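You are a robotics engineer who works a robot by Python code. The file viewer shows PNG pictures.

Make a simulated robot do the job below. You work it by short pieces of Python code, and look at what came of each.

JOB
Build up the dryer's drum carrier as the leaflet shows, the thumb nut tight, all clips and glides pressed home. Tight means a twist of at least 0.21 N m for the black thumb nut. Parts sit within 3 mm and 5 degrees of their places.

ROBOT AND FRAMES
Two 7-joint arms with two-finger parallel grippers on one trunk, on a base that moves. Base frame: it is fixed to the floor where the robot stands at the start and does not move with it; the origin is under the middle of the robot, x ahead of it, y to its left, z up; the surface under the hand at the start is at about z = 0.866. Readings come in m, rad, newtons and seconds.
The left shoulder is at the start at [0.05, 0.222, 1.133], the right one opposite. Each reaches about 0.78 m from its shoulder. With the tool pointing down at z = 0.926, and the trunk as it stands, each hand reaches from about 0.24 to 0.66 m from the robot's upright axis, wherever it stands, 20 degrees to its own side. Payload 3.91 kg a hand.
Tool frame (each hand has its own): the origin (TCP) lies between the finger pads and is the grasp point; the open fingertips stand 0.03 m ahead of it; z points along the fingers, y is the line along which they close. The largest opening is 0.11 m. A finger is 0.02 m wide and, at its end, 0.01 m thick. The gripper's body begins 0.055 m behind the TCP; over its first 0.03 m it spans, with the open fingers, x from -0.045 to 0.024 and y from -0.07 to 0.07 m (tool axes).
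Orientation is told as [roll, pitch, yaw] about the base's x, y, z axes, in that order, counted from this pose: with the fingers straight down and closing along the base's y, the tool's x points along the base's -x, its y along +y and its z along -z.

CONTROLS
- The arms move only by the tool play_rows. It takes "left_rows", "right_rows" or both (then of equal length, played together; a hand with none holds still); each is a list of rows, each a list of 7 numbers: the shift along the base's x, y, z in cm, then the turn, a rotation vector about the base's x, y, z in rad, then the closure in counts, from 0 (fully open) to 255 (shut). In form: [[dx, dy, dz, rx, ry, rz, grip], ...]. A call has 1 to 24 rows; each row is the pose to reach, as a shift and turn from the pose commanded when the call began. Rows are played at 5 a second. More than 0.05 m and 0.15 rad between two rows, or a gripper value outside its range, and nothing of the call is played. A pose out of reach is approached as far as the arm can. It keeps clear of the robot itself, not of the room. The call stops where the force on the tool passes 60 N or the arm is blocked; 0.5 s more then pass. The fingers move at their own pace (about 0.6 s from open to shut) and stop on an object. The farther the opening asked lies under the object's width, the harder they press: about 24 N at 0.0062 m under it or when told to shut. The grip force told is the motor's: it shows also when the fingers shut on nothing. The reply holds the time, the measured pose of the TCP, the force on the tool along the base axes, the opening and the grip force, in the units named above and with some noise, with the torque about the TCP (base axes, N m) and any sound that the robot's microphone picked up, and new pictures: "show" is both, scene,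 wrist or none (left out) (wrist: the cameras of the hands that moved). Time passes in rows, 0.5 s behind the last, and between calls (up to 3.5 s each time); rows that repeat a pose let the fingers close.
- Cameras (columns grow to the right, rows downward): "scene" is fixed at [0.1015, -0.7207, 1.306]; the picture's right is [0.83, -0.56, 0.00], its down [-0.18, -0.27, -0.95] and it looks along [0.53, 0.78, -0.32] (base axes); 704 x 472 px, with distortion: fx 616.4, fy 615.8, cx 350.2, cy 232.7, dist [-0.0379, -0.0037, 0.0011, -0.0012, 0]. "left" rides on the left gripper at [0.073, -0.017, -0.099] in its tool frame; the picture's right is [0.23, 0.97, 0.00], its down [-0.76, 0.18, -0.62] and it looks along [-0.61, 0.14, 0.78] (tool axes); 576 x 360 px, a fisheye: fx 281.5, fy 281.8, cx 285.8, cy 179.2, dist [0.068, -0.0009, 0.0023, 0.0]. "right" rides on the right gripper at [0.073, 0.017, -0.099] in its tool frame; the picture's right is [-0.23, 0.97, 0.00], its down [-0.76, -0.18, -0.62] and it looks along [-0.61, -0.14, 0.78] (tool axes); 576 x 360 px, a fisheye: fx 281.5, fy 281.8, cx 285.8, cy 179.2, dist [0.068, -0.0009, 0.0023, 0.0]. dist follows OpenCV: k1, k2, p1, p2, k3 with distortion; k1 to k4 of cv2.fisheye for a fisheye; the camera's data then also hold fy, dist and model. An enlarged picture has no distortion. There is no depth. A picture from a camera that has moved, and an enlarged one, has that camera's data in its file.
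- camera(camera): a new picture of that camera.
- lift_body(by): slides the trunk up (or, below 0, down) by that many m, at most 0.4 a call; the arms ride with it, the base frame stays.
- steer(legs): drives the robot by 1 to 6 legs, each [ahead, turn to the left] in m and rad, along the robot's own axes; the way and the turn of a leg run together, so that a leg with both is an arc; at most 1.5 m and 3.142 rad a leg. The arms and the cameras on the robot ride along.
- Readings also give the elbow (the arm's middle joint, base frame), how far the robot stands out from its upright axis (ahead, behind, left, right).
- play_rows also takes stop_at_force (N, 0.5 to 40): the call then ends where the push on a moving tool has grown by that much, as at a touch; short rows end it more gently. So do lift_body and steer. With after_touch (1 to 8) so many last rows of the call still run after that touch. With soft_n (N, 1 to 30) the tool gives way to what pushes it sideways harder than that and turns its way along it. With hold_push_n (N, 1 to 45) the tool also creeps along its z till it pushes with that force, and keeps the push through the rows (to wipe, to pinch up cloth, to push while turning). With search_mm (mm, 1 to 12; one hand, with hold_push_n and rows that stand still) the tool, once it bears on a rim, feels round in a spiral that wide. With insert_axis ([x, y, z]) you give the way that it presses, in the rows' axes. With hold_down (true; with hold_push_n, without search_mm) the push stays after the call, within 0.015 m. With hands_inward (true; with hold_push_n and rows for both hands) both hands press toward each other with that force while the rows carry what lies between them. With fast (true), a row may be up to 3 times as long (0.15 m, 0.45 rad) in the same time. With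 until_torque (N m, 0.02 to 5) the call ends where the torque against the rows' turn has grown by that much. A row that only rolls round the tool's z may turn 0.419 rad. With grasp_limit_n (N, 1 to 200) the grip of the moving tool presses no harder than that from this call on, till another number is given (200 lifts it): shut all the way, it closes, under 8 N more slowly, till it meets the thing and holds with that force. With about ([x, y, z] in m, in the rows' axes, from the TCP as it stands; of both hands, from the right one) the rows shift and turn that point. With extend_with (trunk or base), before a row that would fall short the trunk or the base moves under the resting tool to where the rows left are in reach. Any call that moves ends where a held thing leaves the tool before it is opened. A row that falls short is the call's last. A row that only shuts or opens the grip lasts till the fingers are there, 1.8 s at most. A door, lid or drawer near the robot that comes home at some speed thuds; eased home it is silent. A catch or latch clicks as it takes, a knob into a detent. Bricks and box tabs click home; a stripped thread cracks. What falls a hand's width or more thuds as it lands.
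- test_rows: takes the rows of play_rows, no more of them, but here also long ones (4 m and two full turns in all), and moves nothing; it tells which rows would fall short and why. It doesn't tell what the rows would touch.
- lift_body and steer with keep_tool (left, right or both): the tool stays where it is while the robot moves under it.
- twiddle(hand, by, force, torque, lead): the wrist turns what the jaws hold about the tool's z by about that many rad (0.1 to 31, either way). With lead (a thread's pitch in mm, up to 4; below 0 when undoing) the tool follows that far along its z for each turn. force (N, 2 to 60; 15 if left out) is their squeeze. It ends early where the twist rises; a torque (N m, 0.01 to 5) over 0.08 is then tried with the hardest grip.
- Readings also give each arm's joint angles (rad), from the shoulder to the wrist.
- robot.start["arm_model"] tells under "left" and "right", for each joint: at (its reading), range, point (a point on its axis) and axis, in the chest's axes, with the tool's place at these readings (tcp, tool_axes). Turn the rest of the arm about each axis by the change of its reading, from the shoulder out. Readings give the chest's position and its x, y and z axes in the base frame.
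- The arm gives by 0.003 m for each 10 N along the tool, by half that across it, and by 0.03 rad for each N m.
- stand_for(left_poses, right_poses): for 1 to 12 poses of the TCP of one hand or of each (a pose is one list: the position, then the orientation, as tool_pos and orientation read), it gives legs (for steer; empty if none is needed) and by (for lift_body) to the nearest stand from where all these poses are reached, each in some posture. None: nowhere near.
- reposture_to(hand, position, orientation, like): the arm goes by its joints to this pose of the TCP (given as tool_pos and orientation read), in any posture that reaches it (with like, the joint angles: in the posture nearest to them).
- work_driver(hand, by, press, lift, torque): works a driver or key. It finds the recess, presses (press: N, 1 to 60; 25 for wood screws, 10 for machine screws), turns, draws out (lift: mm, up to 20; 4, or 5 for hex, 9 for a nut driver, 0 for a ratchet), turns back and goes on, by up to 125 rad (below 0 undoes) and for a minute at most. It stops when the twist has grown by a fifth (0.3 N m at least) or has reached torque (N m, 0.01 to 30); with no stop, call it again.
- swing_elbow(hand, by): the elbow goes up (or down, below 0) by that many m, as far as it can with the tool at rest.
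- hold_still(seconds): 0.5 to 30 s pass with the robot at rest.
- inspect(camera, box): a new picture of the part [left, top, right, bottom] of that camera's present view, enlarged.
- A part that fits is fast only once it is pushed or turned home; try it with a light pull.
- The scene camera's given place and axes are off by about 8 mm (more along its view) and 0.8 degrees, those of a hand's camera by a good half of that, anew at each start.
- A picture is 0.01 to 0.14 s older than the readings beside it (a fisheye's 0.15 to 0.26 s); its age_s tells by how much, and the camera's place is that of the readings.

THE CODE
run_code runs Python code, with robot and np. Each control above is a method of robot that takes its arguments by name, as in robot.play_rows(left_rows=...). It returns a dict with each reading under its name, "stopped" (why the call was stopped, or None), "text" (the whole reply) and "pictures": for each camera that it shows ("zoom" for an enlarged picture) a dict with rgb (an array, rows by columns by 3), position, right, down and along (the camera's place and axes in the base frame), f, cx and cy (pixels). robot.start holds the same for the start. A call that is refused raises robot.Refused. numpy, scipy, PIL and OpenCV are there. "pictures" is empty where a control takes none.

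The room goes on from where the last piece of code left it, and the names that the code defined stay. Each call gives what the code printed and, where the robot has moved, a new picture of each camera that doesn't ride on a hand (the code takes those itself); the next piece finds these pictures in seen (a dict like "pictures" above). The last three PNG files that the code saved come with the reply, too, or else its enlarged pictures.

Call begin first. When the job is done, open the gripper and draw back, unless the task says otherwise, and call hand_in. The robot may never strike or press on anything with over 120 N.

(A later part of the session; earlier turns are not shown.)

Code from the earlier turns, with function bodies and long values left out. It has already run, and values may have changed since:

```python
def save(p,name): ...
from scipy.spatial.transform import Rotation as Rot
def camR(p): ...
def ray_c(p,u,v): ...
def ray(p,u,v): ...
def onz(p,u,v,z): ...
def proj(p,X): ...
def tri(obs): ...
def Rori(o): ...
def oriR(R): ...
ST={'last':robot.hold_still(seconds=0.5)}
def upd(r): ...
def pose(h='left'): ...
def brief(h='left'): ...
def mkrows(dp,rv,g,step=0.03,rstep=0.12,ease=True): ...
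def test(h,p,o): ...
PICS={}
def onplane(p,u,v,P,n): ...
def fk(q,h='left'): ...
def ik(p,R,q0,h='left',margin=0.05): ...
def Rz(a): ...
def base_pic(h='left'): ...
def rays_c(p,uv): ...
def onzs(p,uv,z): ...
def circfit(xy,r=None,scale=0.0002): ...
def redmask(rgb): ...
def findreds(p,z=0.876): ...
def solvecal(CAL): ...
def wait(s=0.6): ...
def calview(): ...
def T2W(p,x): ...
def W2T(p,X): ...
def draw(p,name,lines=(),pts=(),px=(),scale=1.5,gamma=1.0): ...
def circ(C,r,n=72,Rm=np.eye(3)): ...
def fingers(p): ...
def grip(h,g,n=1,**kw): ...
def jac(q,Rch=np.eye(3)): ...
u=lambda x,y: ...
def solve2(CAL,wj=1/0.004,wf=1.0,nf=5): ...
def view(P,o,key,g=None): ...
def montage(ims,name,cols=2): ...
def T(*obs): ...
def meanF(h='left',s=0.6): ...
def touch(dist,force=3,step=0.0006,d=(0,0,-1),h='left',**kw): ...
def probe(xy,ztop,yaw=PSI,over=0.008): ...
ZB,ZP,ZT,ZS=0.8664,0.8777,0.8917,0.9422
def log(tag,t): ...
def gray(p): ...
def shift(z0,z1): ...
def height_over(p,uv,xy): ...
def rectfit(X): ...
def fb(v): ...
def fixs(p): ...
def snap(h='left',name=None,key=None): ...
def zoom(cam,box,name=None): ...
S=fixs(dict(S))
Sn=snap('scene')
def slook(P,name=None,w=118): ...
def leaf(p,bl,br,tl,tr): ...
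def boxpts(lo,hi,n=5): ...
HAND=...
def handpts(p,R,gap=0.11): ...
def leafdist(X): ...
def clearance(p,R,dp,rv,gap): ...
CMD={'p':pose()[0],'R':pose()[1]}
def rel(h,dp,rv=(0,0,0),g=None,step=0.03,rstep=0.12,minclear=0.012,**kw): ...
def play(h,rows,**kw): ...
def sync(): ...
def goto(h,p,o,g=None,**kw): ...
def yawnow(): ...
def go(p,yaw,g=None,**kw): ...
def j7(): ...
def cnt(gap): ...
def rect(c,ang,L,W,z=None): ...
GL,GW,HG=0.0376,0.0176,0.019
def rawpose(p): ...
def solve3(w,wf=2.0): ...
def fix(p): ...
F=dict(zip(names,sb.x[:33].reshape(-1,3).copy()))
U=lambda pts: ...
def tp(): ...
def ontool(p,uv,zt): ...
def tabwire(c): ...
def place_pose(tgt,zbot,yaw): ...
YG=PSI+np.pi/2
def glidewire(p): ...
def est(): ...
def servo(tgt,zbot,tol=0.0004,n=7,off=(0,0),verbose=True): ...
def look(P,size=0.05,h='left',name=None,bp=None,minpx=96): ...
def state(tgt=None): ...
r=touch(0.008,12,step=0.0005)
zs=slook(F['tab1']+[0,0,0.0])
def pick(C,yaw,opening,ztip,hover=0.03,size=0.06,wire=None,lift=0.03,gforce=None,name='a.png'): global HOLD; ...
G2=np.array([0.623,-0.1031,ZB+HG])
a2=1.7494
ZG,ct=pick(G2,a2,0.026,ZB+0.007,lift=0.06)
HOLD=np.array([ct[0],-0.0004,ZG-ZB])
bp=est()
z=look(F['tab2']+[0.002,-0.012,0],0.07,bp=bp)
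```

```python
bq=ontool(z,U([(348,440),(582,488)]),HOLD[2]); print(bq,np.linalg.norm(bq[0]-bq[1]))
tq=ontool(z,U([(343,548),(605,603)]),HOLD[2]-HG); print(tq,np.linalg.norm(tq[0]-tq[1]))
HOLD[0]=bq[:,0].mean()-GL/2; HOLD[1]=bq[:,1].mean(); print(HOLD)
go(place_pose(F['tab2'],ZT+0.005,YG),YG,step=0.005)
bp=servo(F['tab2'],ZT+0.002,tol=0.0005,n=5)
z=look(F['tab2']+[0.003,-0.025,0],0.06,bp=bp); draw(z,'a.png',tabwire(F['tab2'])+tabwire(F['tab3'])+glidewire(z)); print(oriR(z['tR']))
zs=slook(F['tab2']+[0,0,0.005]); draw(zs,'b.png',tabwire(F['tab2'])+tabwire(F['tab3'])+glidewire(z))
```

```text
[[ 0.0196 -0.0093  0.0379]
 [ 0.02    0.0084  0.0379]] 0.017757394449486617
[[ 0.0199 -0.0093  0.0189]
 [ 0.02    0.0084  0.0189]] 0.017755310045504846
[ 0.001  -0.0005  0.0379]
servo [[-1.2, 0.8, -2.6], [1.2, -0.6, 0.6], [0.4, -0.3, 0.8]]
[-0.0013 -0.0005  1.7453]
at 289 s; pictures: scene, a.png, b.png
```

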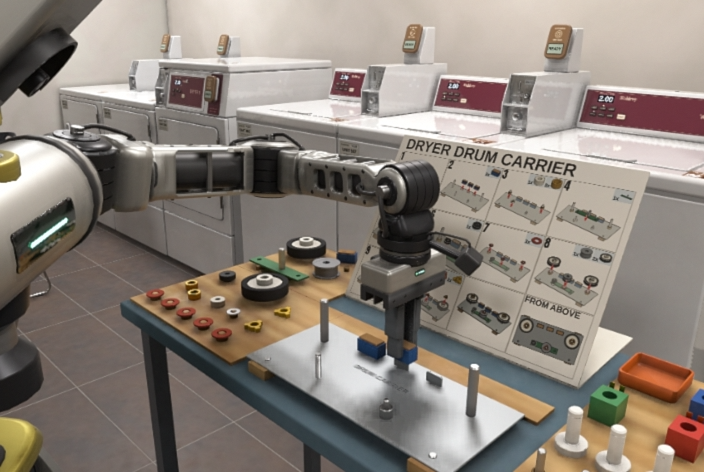

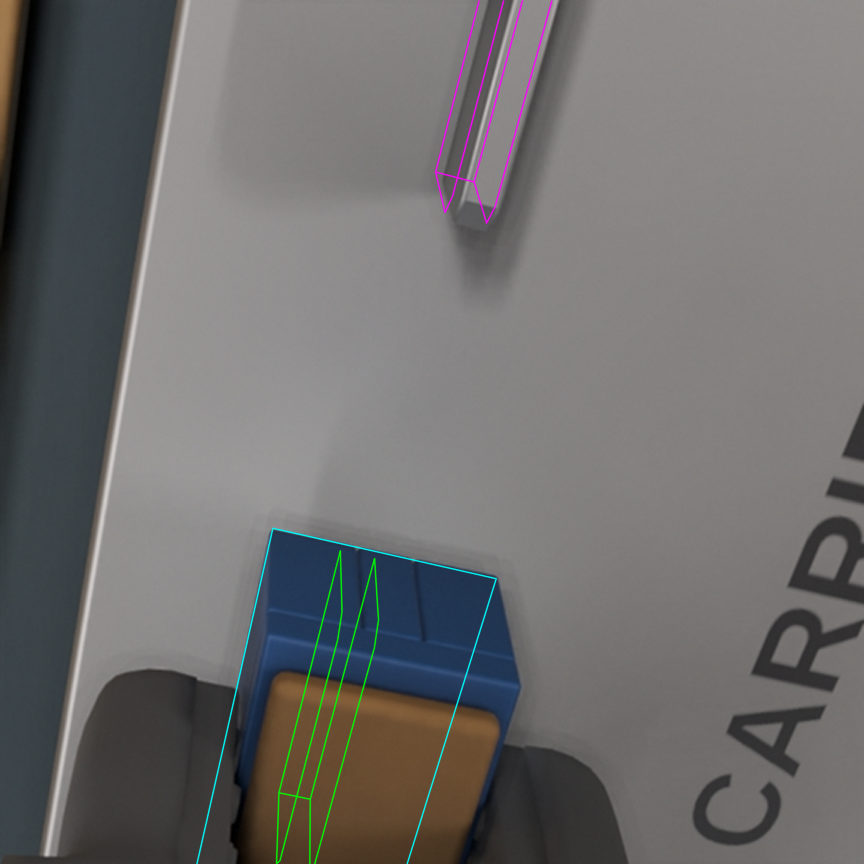

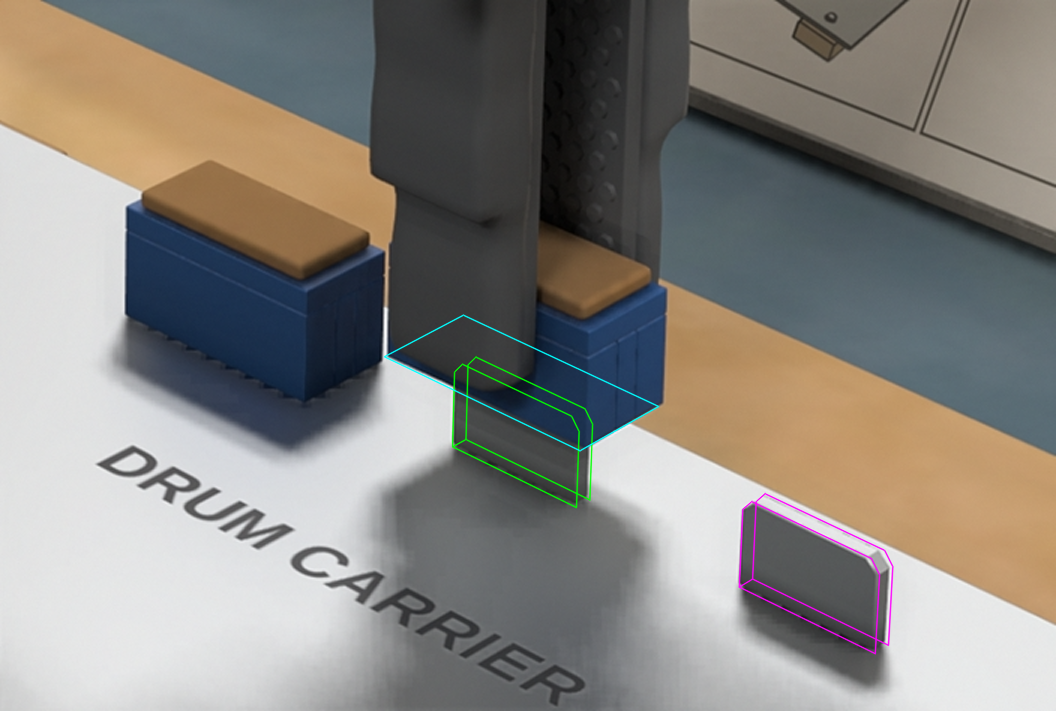

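```python
r=touch(0.018,7); print(r['stopped']); bp=state(F['tab2'])
if T2W(bp,HOLD)[2]<0.886:
    r=touch(0.012,15,step=0.0005); print(r['stopped']); bp=state(F['tab2'])
    r=touch(0.004,3,step=0.0003,d=(0,0,1)); print(r['stopped']); bp=state(F['tab2'])
zs=slook(F['tab2']+[0,0,0.0]); draw(zs,'b.png',[rect(F['tab2'],YG,GL,GW,ZP),rect(F['tab2'],YG,GL,GW,ZP+HG)])
```

```text
>> heard: snap
None
bottom z 0.8792 dxy [-0.8  0.3] F [0.99 0.79 6.55] T [0.12, 0.08, 0.02] gap 0.0169 ori [ 0.    -0.003  1.748]
stopped in row 17 (left hand): the force on the tool changed by as much as was asked; the commanded pose now lies on the row's line, as far along as the tool got
bottom z 0.8784 dxy [-0.2 -0.5] F [-0.14  0.95  1.98] T [-0.05, -0.11, 0.04] gap 0.0169 ori [-0.006  0.002  1.75 ]
stopped in row 8 (left hand): the force on the tool changed by as much as was asked; the commanded pose now lies on the row's line, as far along as the tool got
bottom z 0.8784 dxy [-0.2 -0.5] F [-0.37  0.23 -0.4 ] T [-0.06, -0.06, 0.0] gap 0.0169 ori [-0.005  0.002  1.75 ]
at 304 s; pictures: scene, b.png
```

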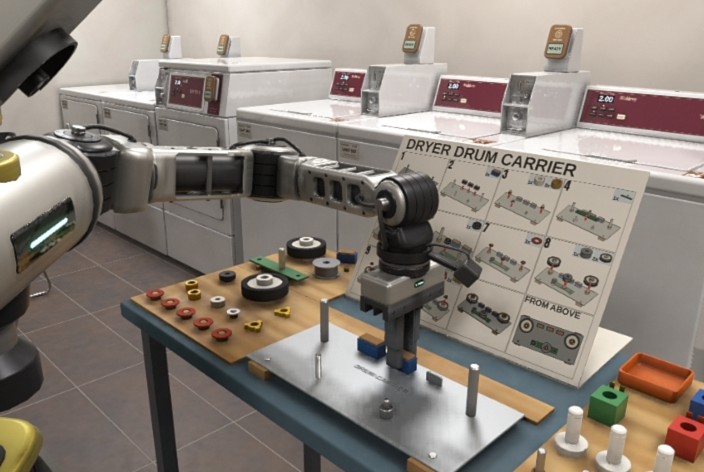

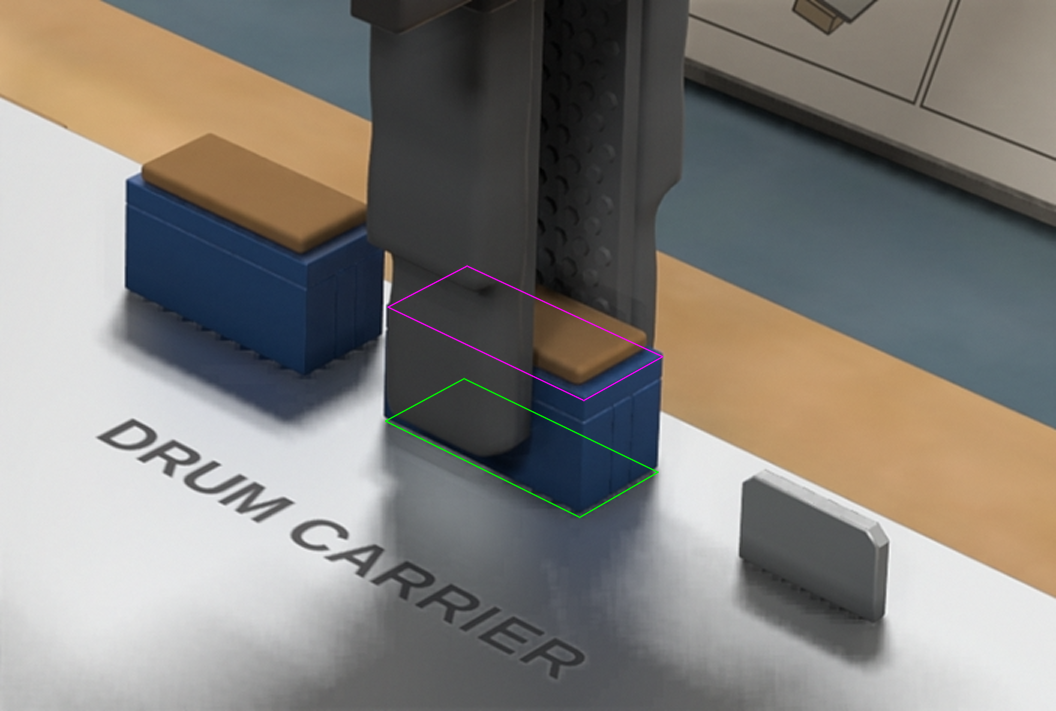

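```python
def turn(d,**kw): return rel('left',[0,0,0],[0,0,d],rstep=0.14,**kw)
grip('left',cnt(0.027)); rel('left',[0,0,0.03],step=0.006); rel('left',[0,0,0.07])
go([0.55,0.0,1.01],YG); go([0.58,0.21,1.0],YG); print(j7())
G3=np.array([0.755,0.2133,ZB+HG]); a3=2.2734+np.pi
turn(a3-YG); print(j7()); brief()
print(test('left',[G3[0],G3[1],0.98],[0,0,a3]),clearance(np.array([G3[0],G3[1],0.98]),Rori([0,0,a3]),np.array([0,0,-0.08]),np.zeros(3),0.027))
go([0.70,0.23,0.985],a3); go([G3[0],G3[1],0.965],a3); bp=est(); print(j7()); brief()
z=look(G3,0.09,bp=bp); draw(z,'a.png',[rect(G3,a3,GL,GW),rect(G3,a3,GL,GW,ZB)]+fingers(z))
```

```text
>> heard: pop
-0.831
2.836
left pos [0.5797, 0.2107, 1.0006] ori [0.002, 0.001, -0.866] F [0.0, -0.7, -0.1] gap 0.0271 gf 0.0 stop None
every row is in reach 0.03562988741356136
2.499
left pos [0.755, 0.2122, 0.9663] ori [0.004, 0.001, -0.867] F [-0.2, 0.5, 0.1] gap 0.0271 gf 0.0 stop None
at 320 s; pictures: scene, a.png
```

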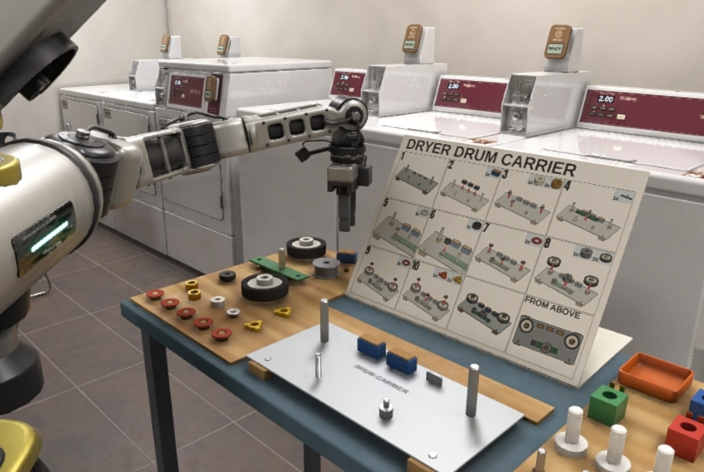

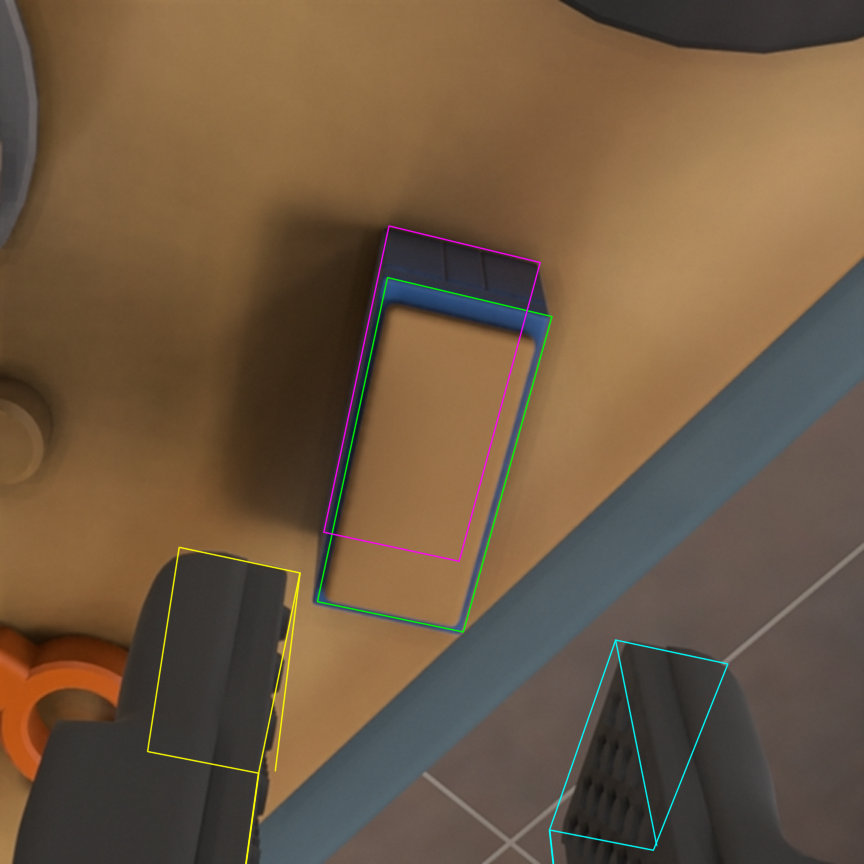

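```python
zs=slook((F['tab2']+F['tab1'])/2); draw(zs,'b.png',[rect(F[k],YG,GL,GW,z_) for k in ('tab1','tab2') for z_ in (ZP,ZP+HG)]); save(zs,'c.png')
```

```text
at 320 s; pictures: b.png, c.png
```

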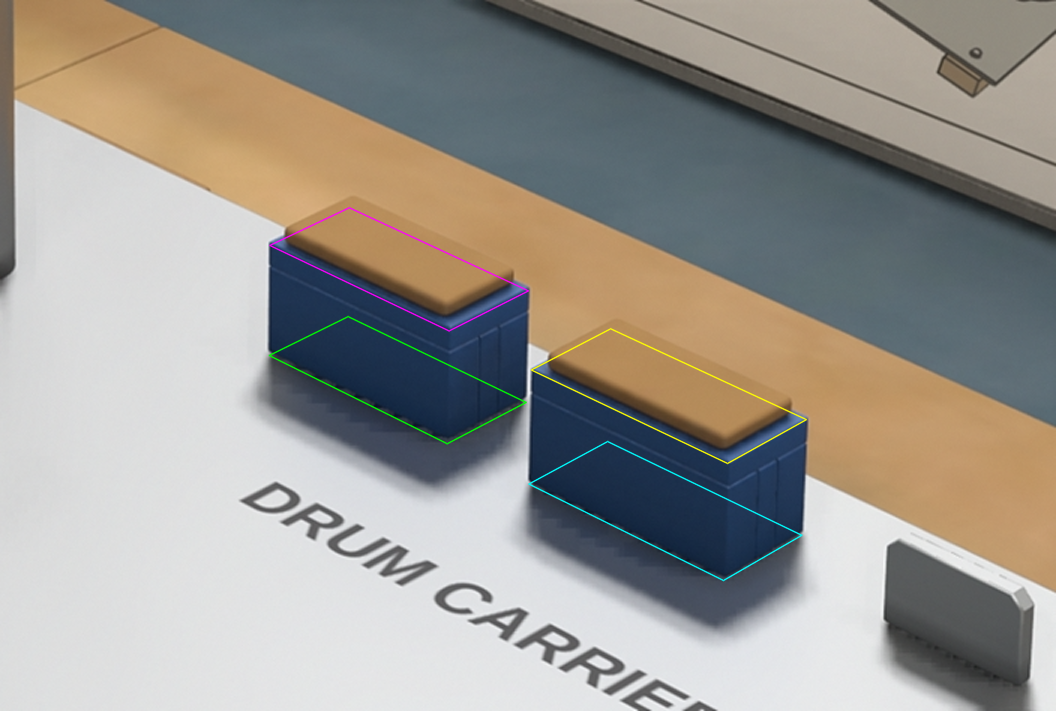

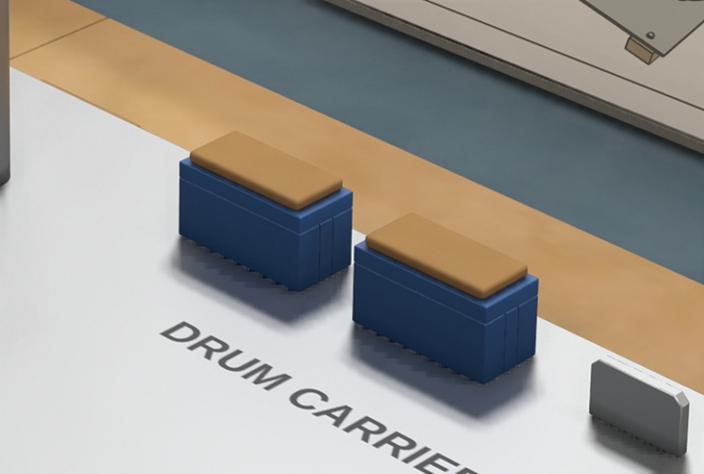

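```python
SOUNDS=[]
def upd(r):
    if 'left_tool_pos' in r or 'right_tool_pos' in r:
        d=dict(ST['last']); d.update(r); ST['last']=d
    for l in r['text'].split('\n'):
        if l.startswith('heard'): SOUNDS.append((r.get('time'),l)); print('>> t=%s'%r.get('time'),l,'| z',r.get('left_tool_pos'),'gap',r.get('left_finger_gap'))
    return r
def play(h,rows,**kw):
    rows=[[float(x) for x in r] for r in rows]
    r=robot.play_rows(**{h+'_rows':rows},**kw); upd(r)
    if h=='left':
        p,R=pose(); CMD['R']=Rot.from_rotvec(rows[-1][3:6]).as_matrix()@CMD['R']; CMD['p']=CMD['p']+np.array(rows[-1][:3])/100
        big=np.linalg.norm(rows[-1][:3])>1.0
        er=Rot.from_matrix(R@CMD['R'].T).as_rotvec()
        if r['stopped'] or any(k in kw for k in ('soft_n','hold_push_n')) or np.linalg.norm(p-CMD['p'])>0.02: CMD['p']=p
        elif big: CMD['p']=CMD['p']+0.2*(p-CMD['p'])
        if np.linalg.norm(er)>0.03 or 'soft_n' in kw: CMD['R']=R
        elif big: CMD['R']=Rot.from_rotvec(0.2*er).as_matrix()@CMD['R']
    for l in r['text'].split('\n'):
        if any(w in l.lower() for w in ('short','slid')): print('>>',l)
    return r
ZG,ct=pick(G3,a3,0.025,ZB+0.007,lift=0.08)
HOLD=np.array([ct[0],-0.0004,ZG-ZB]); print(HOLD)
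go([0.70,0.23,1.0],a3); go([0.58,0.21,1.01],a3); turn(YG-a3); print(j7())
go([0.55,0.0,1.02],YG); P=place_pose(F['tab3'],ZT+0.022,YG); go([P[0],P[1],1.01],YG); go(P,YG); bp=est()
z=look(F['tab3']+[0.002,-0.012,0],0.07,bp=bp); draw(z,'a.png',tabwire(F['tab3'])+glidewire(z)+[circ(F['shR'],0.0045)]); print(T2W(z,HOLD)-F['tab3'],oriR(z['tR']))
```

```text
servo [[0.6, 0.5, -12.6], [-0.4, -0.1, 1.2], [-0.6, -0.8, -0.7], [0.9, 0.5, -0.9]]
at depth [-1.4  0.7 -1.1]
left pos [0.7541, 0.2146, 0.9031] ori [0.004, 0.003, -0.868] F [0.7, -0.1, -0.5] gap 0.0176 gf 24.1 stop None
tcp z [np.float64(0.9028742449286609), np.float64(0.9028222056197921)] F [0.07, 0.19, -0.03] C in tool [-0.0004  0.0002  0.0174]
[-0.0004 -0.0004  0.0364]
-0.834
[-0.0003 -0.0006  0.0196] [0.0001 0.0011 1.745 ]
at 347 s; pictures: scene, a.png
```

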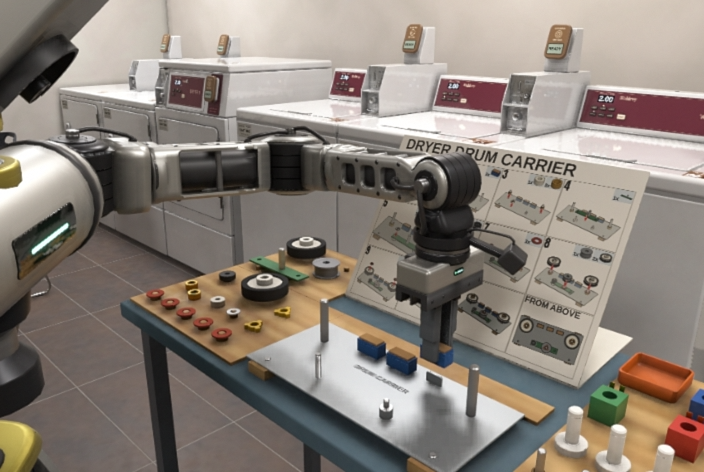

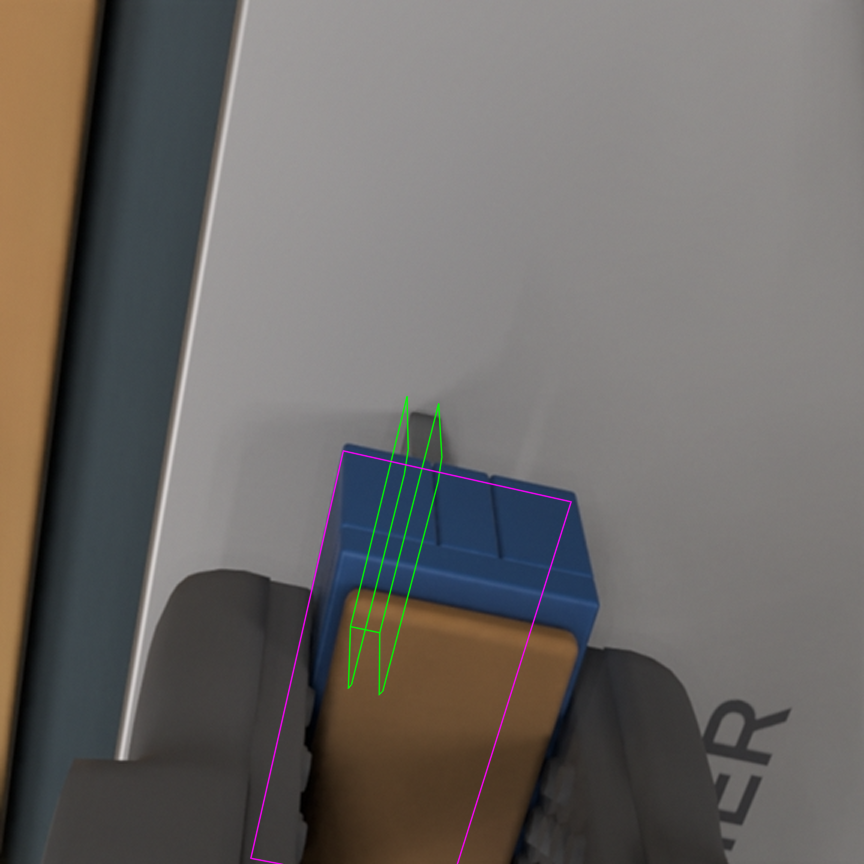

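```python
bq=ontool(z,U([(345,444),(574,493)]),HOLD[2]); print(bq,np.linalg.norm(bq[0]-bq[1]))
HOLD[0]=bq[:,0].mean()-GL/2; HOLD[1]=bq[:,1].mean(); print(HOLD)
go(place_pose(F['tab3'],ZT+0.005,YG),YG,step=0.005)
bp=servo(F['tab3'],ZT+0.002,tol=0.0005,n=5,off=(-0.0001,0.0003))
zs=slook(F['tab3']+[0,0,0.005]); draw(zs,'b.png',tabwire(F['tab3'])+glidewire(bp))
```

```text
[[ 0.0189 -0.0091  0.0364]
 [ 0.0191  0.0085  0.0364]] 0.017606588578786112
[ 0.0002 -0.0003  0.0364]
servo [[-0.7, 0.1, -2.1], [0.5, 0.1, -0.6]]
at 350 s; pictures: scene, b.png
```

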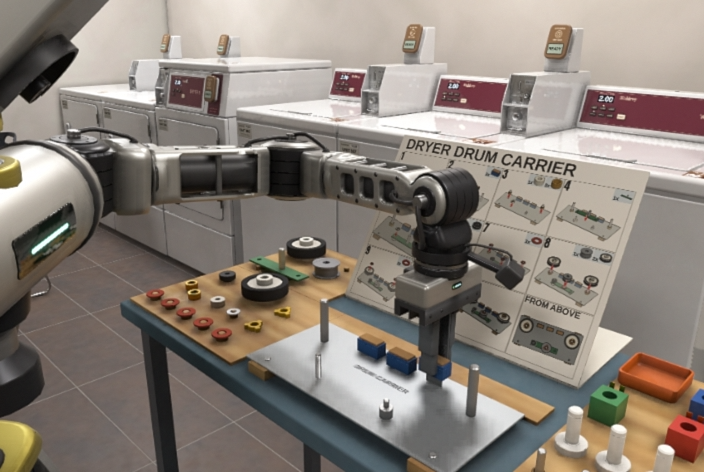

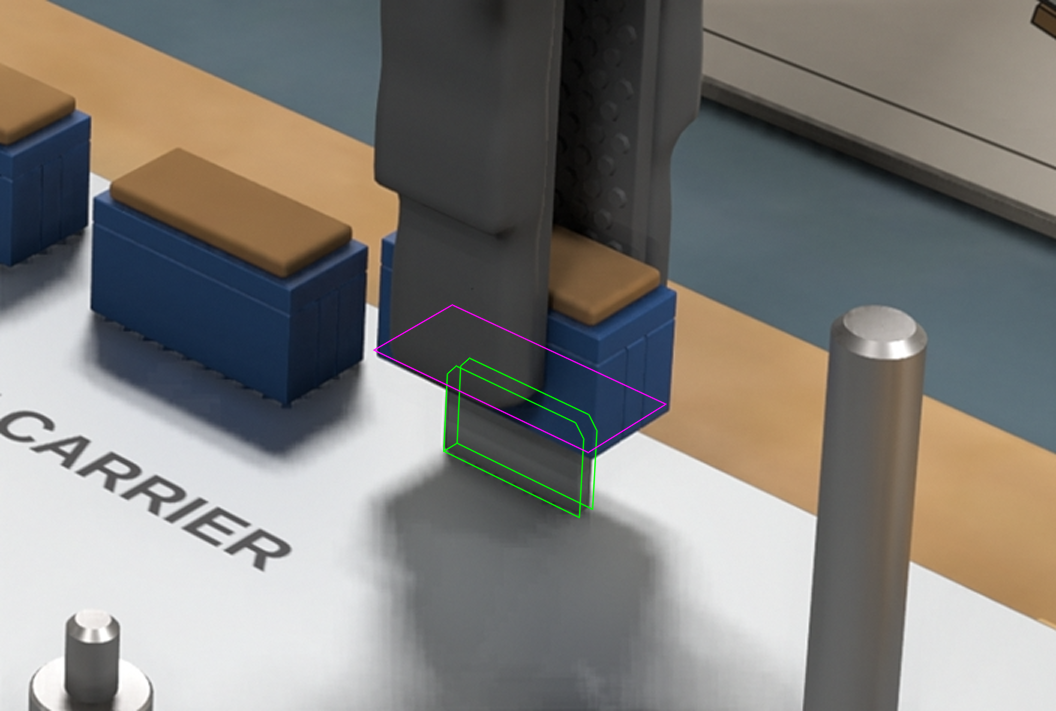

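```python
r=touch(0.018,7); print(r['stopped']); bp=state(F['tab3'])
if T2W(bp,HOLD)[2]<0.886:
    r=touch(0.012,15,step=0.0005); print(r['stopped']); bp=state(F['tab3'])
    print('open'); grip('left',cnt(0.027)); wait(); brief(); print('lift'); rel('left',[0,0,0.025],step=0.004); wait()
zs=slook(F['tab3']+[0,0,0.0]); draw(zs,'b.png',[rect(F['tab3'],YG,GL,GW,ZP),rect(F['tab3'],YG,GL,GW,ZP+HG)])
```

```text
>> t=356.4 heard: snap | z [0.5842, -0.2274, 0.9157] gap 0.0176
None
bottom z 0.8794 dxy [ 0.4 -0.2] F [ 2.39 -0.83  3.9 ] T [-0.05, 0.05, -0.02] gap 0.0176 ori [0.001 0.003 1.746]
stopped in row 17 (left hand): the force on the tool changed by as much as was asked; the commanded pose now lies on the row's line, as far along as the tool got
bottom z 0.8791 dxy [-0.3 -0.5] F [0.09 0.07 2.31] T [0.03, 0.01, 0.03] gap 0.0176 ori [-0.     0.001  1.745]
open
left pos [0.5833, -0.2271, 0.9155] ori [0.001, 0.001, 1.745] F [0.9, 0.1, 0.9] gap 0.0272 gf 0.1 stop None
lift
at 365 s; pictures: scene, b.png
```

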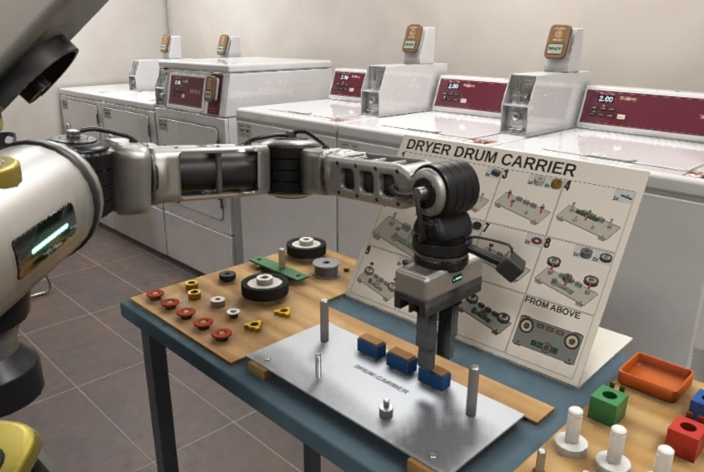

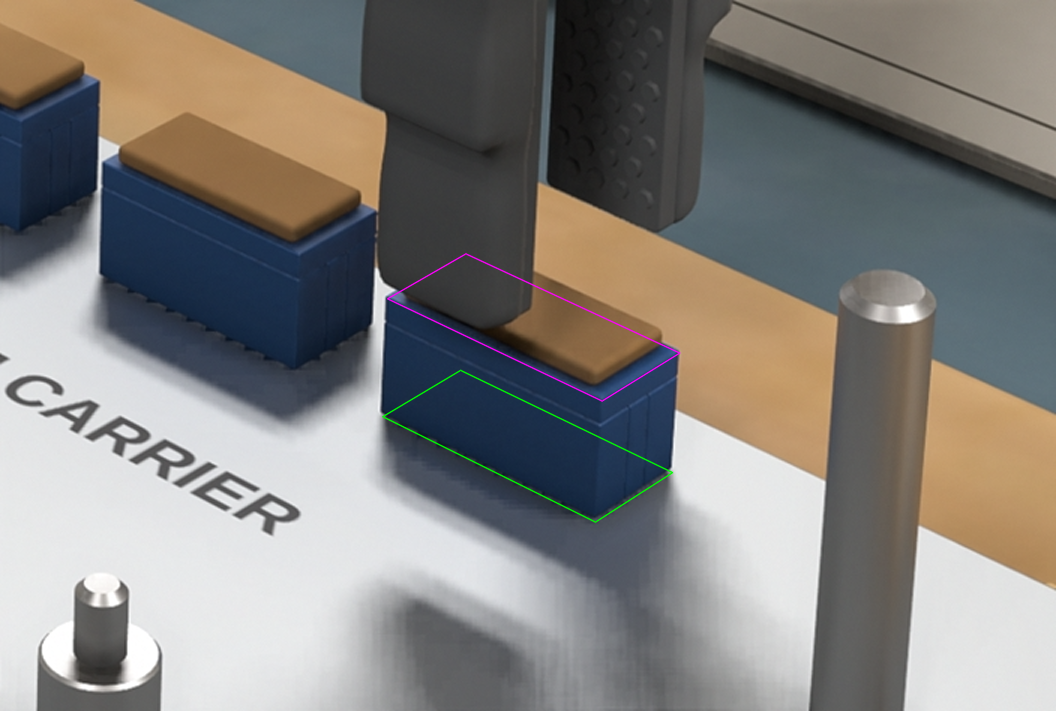

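```python
rel('left',[0,0,0.008]); grip('left',250)
HOLD=np.array([0,-0.0004,0.03])
for k in ('tab2','tab1'):
    go([*F[k][:2],0.945],YG); servo(F[k],0.904,tol=0.0008,n=3)
    r=touch(0.014,20,step=0.0006); print(k,r['stopped']); state(F[k]); rel('left',[0,0,0.015],step=0.004)
```

```text
servo [[0.1, -0.1, -11.8], [0.8, -0.0, 1.2], [0.2, -1.6, -0.1], [-0.1, 0.2, -0.3]]
>> t=376.7 heard: snap | z [0.5758, -0.1748, 0.9304] gap 0.0025
tab2 stopped in row 24 (left hand): the force on the tool changed by as much as was asked; the commanded pose now lies on the row's line, as far along as the tool got
bottom z 0.9002 dxy [ 1.7 -1.3] F [1.8  0.2  2.82] T [0.0, -0.07, 0.04] gap 0.0023 ori [-0.007  0.001  1.748]
servo [[-0.0, -0.8, -12.1], [0.5, -0.2, 2.4], [0.3, -0.9, 0.0], [-1.3, 0.9, 0.4]]
tab1 stopped in row 24 (left hand): the force on the tool changed by as much as was asked; the commanded pose now lies on the row's line, as far along as the tool got
bottom z 0.8997 dxy [ 1.3 -1.2] F [ 1.58 -0.74  2.46] T [-0.03, -0.02, 0.03] gap 0.0024 ori [-0.001 -0.004  1.74 ]
at 391 s; pictures: scene
```

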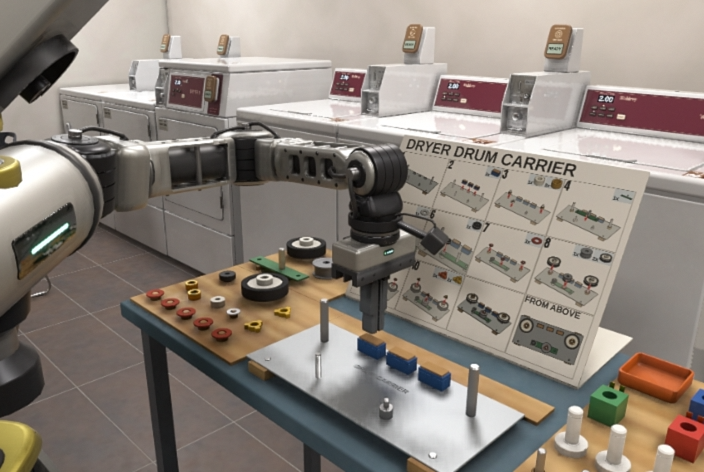

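```python
rel('left',[0,0,0.07]); go([0.55,0.0,1.02],YG); go([0.58,0.2,1.03],YG,g=cnt(0.05))
fixs(Sn)
LF0=leaf(S,(329.5,304.5),(561,407),(390,139),(641,180)); LF=leaf(Sn,(346,295),(577,386),(403,135),(649,171))
print(LF0); print(LF)
p=PICS['lf']; print('wrist now',onz(p,237,104,0.864),onz(p,283,195,0.864)); p=PICS['s1']; print('wrist orig',onz(p,163,43,0.864),onz(p,187,167,0.864))
ew=(LF[1]-LF[0]); ew/=np.linalg.norm(ew); eu=LF[3]-LF[0]; eu-=ew*(eu@ew); eu/=np.linalg.norm(eu)
def gpose(al,v,up):
    zt=np.cos(al)*ew-np.sin(al)*eu; xt=(np.sin(al)*ew+np.cos(al)*eu)*up; return LF[0]+v*eu+0.002*ew, np.c_[xt,np.cross(zt,xt),zt]
r=ST['last']; Rch=np.array(r['chest axes']).T; pch=np.array(r['chest position']); qn=np.array(r['left_joint angles']); print(qn,Rch@[1,0,0])
Rch=Rz(r['robot x, y, heading'][2])
for up in (1,-1):
  for al in (0.2,0.45,0.7,0.9):
    for v in (0.13,0.19):
        P,R=gpose(al,v,up); q,e=ik(Rch.T@(P-pch),Rch.T@R,qn); X=handpts(P,R,0.04); print(up,al,v,q.round(2),round(e,3),'minz',X[:,2].min().round(3),'body clr',round(leafdist(P+HAND@R.T),3))
```

```text
[[ 0.6203  0.07    0.864 ]
 [ 0.6912 -0.3396  0.864 ]
 [ 0.8401 -0.3138  1.1229]
 [ 0.7606  0.0943  1.1242]]
[[ 0.6648  0.0864  0.864 ]
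 [ 0.7473 -0.3219  0.864 ]
 [ 0.8964 -0.2917  1.1235]
 [ 0.806   0.1149  1.1242]]
wrist now [0.6648 0.0874 0.864 ] [0.8554 0.125  0.864 ]
wrist orig [0.6166 0.0772 0.864 ] [0.8113 0.1042 0.864 ]
[ 1.522  1.887 -1.218  1.911 -1.449  1.854 -0.784] [ 0.8431 -0.5378 -0.0001]
1 0.2 0.13 [ 1.06  1.52 -1.47  1.08  0.08  1.32 -1.39] 0.0 minz 0.914 body clr 0.046
1 0.2 0.19 [ 1.09  1.45 -1.24  0.93 -0.1   1.41 -1.19] 0.0 minz 0.966 body clr 0.046
1 0.45 0.13 [ 1.1   1.46 -1.32  1.   -0.3   1.43 -1.19] 0.0 minz 0.928 body clr 0.028
1 0.45 0.19 [ 1.17  1.34 -1.07  0.79 -0.53  1.61 -1.02] 0.0 minz 0.981 body clr 0.035
1 0.7 0.13 [ 1.17  1.37 -1.2   0.92 -0.65  1.61 -1.04] 0.0 minz 0.937 body clr 0.007
1 0.7 0.19 [ 1.34  1.2  -1.03  0.62 -0.9   1.84 -0.98] 0.0 minz 0.989 body clr 0.016
1 0.9 0.13 [ 1.26  1.28 -1.16  0.85 -0.9   1.76 -0.99] 0.0 minz 0.934 body clr 0.007
1 0.9 0.19 [ 1.59  1.09 -1.36  0.44 -0.98  1.96 -1.07] 0.0 minz 0.987 body clr 0.008
-1 0.2 0.13 [-0.83  1.88 -0.09  1.08 -2.49 -1.43 -1.69] 0.0 minz 0.893 body clr 0.043
-1 0.2 0.19 [-0.84  1.99 -0.12  0.93 -2.38 -1.54 -1.57] 0.0 minz 0.946 body clr 0.043
-1 0.45 0.13 [ 2.92  2.07 -2.48  1.7  -1.51  1.24 -2.95] 0.817 minz 0.919 body clr 0.028
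-1 0.45 0.19 [ 2.92  1.93 -2.47  1.62 -1.41  1.16 -2.95] 0.817 minz 0.971 body clr 0.028
-1 0.7 0.13 [ 2.85  1.91 -2.52  1.69 -1.49  1.27 -2.95] 0.859 minz 0.937 body clr 0.011
-1 0.7 0.19 [ 2.92  1.82 -2.52  1.6  -1.41  1.25 -2.95] 0.879 minz 0.989 body clr 0.011
-1 0.9 0.13 [ 2.71  1.72 -2.52  1.68 -1.46  1.26 -2.95] 0.898 minz 0.934 body clr 0.0
-1 0.9 0.19 [ 0.58  1.13  0.17  1.32 -1.57  1.79 -2.95] 0.894 minz 0.987 body clr 0.0
at 395 s; pictures: scene
```

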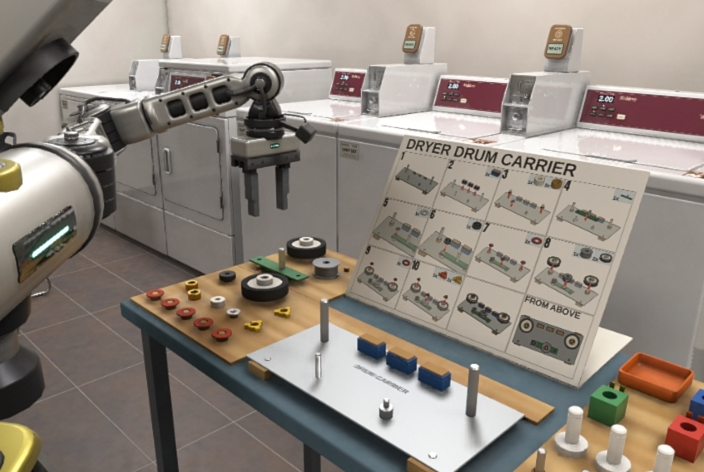

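```python
Pg,Rg=gpose(0.35,0.175,1); print(Pg,oriR(Rg))
P1=np.array([0.62,0.24,1.05]); goto('left',P1,Rg); brief(); print(ST['last']['left_joint angles'],ST['last']['left_elbow'])
goto('left',Pg-0.065*Rg[:,2],Rg,step=0.015); bp=est(); brief(); print(ST['last']['left_joint angles'],ST['last']['left_elbow'])
draw(bp,'a.png',[np.linspace(LF[0],LF[3],20),np.linspace(LF[3],LF[2],20),np.linspace(LF[0],LF[1],20)]+fingers(bp),pts=[Pg],scale=1.8)
```

```text
[0.7483 0.1012 1.0171] [1.0163 0.9646 2.6952]
left pos [0.6202, 0.2401, 1.0497] ori [1.013, 0.966, 2.691] F [0.5, 0.0, 0.0] gap 0.05 gf 0.1 stop None
[1.707, 1.911, -1.691, 1.138, -0.358, 1.737, -1.103] [0.3391, 0.338, 1.1106]
left pos [0.747, 0.1647, 1.0373] ori [1.009, 0.963, 2.69] F [0.3, -0.6, 1.0] gap 0.05 gf 0.0 stop None
[1.592, 1.398, -1.777, 0.627, -0.176, 1.716, -1.199] [0.4624, 0.2639, 1.1211]
at 401 s; pictures: scene, a.png
```

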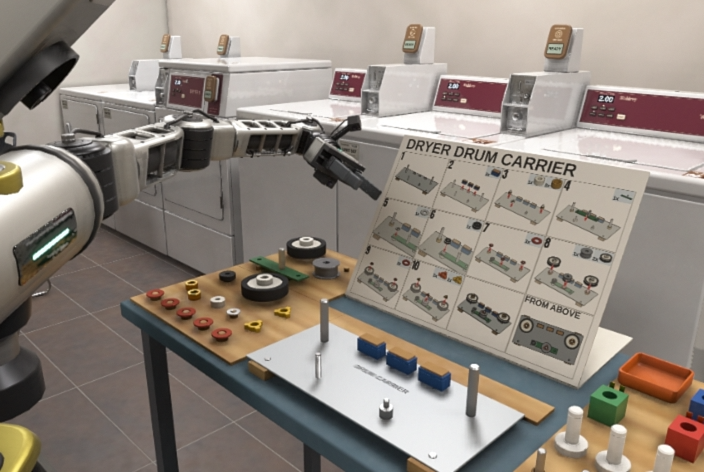

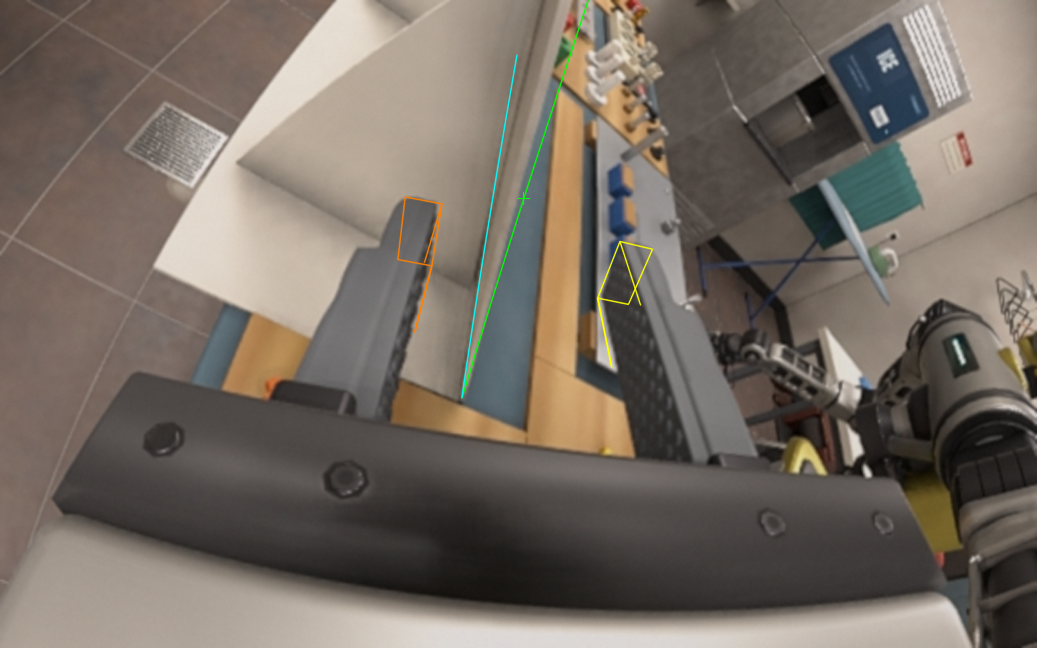

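```python
print('edge offsets',[ (np.round(W2T(bp,onplane(bp,*(np.array(uv)/1.8),LF[0],ew)),4)) for uv in [(570,0),(545,0),(512,200),(497,200),(470,350)]])
Pg2=Pg-0.0045*Rg[:,1]
goto('left',Pg2-0.065*Rg[:,2],Rg,step=0.005)
r=goto('left',Pg2,Rg,step=0.004,minclear=None,stop_at_force=4); bp=est(); brief()
draw(bp,'a.png',[np.linspace(LF[0],LF[3],20)]+fingers(bp),pts=[Pg],scale=1.8)
```

```text
edge offsets [array([ 0.0667, -0.0044,  0.0395]), array([ 0.0652, -0.0101,  0.04  ]), array([-0.0005, -0.0036,  0.0643]), array([-0.0018, -0.0085,  0.0648]), array([-0.1042, -0.0028,  0.1025])]
left pos [0.7539, 0.1017, 1.0151] ori [1.023, 0.961, 2.7] F [0.4, -0.1, 0.4] gap 0.05 gf 0.1 stop None
at 406 s; pictures: scene, a.png
```

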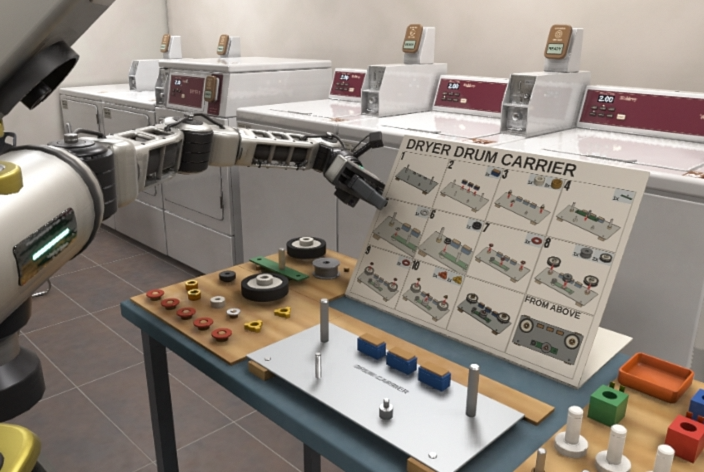

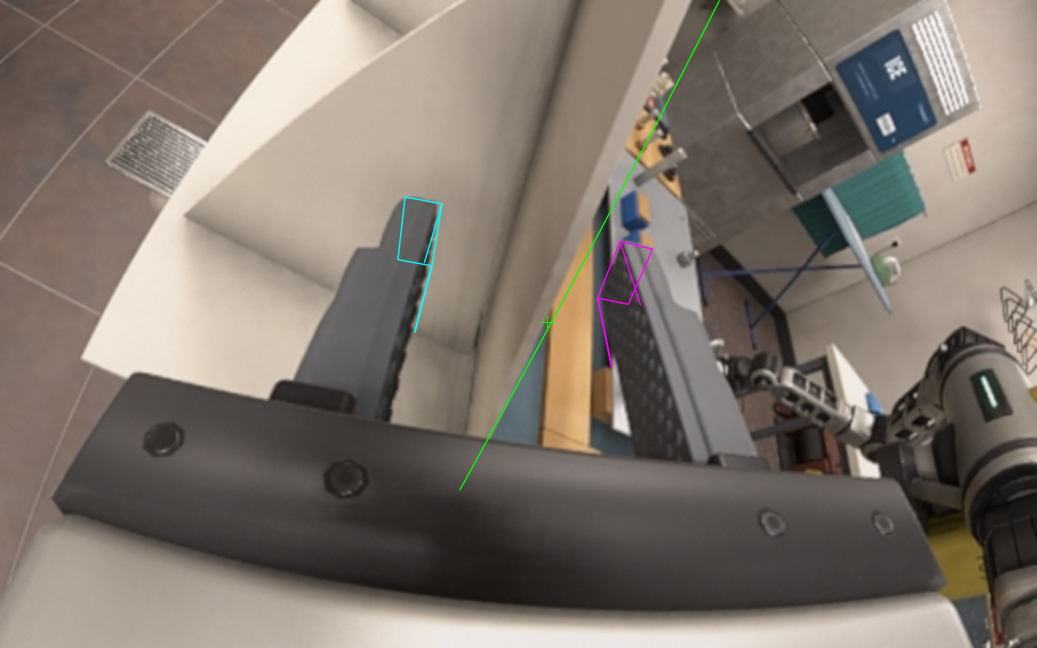

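```python
for g in (0.025,0.012): grip('left',cnt(g))
grip('left',255); wait(); brief(); print(ST['last']['left_mean force'],ST['last']['left_torque'])
zl=slook(LF[0],w=236)
r=rel('left',[-0.021,-0.007,0.0005],[0,0,-0.012],step=0.0015,minclear=None,stop_at_force=12); wait(); brief(); print(ST['last']['left_mean force'],ST['last']['left_torque'])
Sn=snap('scene'); draw(Sn,'a.png',[np.vstack([LF,LF[:1]]),np.vstack([LF0,LF0[:1]])])
```

```text
left pos [0.7521, 0.1008, 1.0147] ori [1.039, 0.959, 2.71] F [0.6, 0.0, 2.3] gap 0.0029 gf 23.5 stop None
[0.24, 0.14, 2.14] [-0.22, 0.25, -0.15]
left pos [0.7318, 0.0941, 1.015] ori [1.022, 0.966, 2.698] F [4.1, 0.9, 4.1] gap 0.0029 gf 24.0 stop None
[3.91, 1.26, 4.42] [0.07, 0.02, 0.21]
at 412 s; pictures: scene, a.png
```

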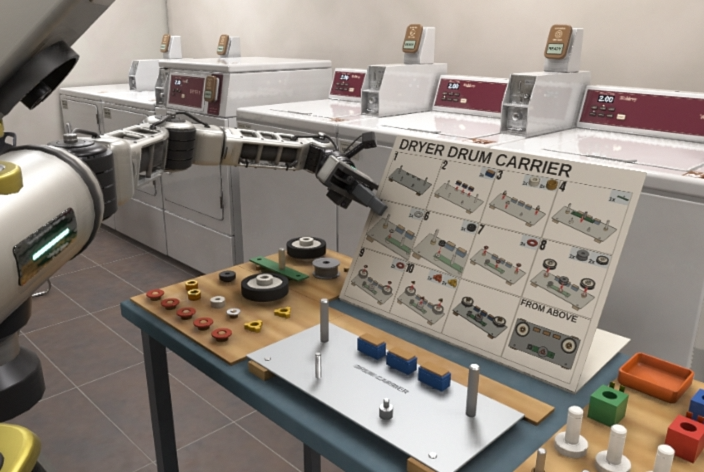

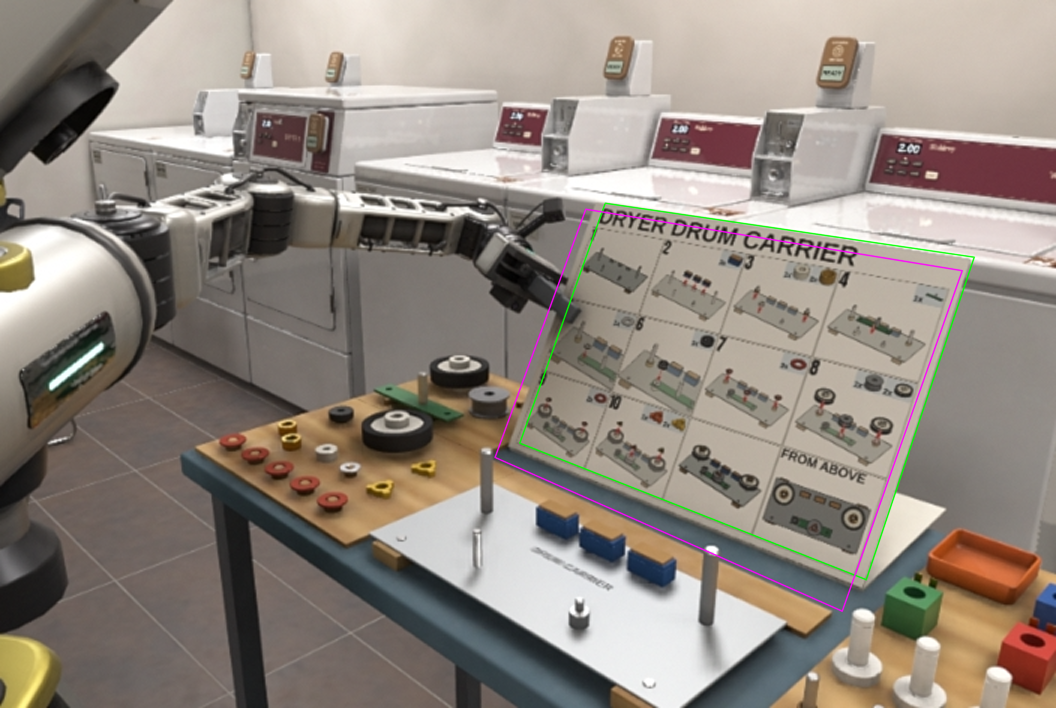

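```python
r=rel('left',[-0.017,-0.006,0.0015],[0,0,-0.045],step=0.0012,minclear=None,stop_at_force=12); wait(); brief(); print(ST['last']['left_mean force'],ST['last']['left_torque'])
Sn=snap('scene'); draw(Sn,'a.png',[np.vstack([LF,LF[:1]]),np.vstack([LF0,LF0[:1]])])
```

```text
left pos [0.7143, 0.09, 1.0149] ori [1.015, 0.962, 2.649] F [1.1, 1.2, -0.2] gap 0.0029 gf 23.8 stop None
[0.9, 0.32, -0.42] [-0.05, 0.04, 0.31]
at 416 s; pictures: scene, a.png
```

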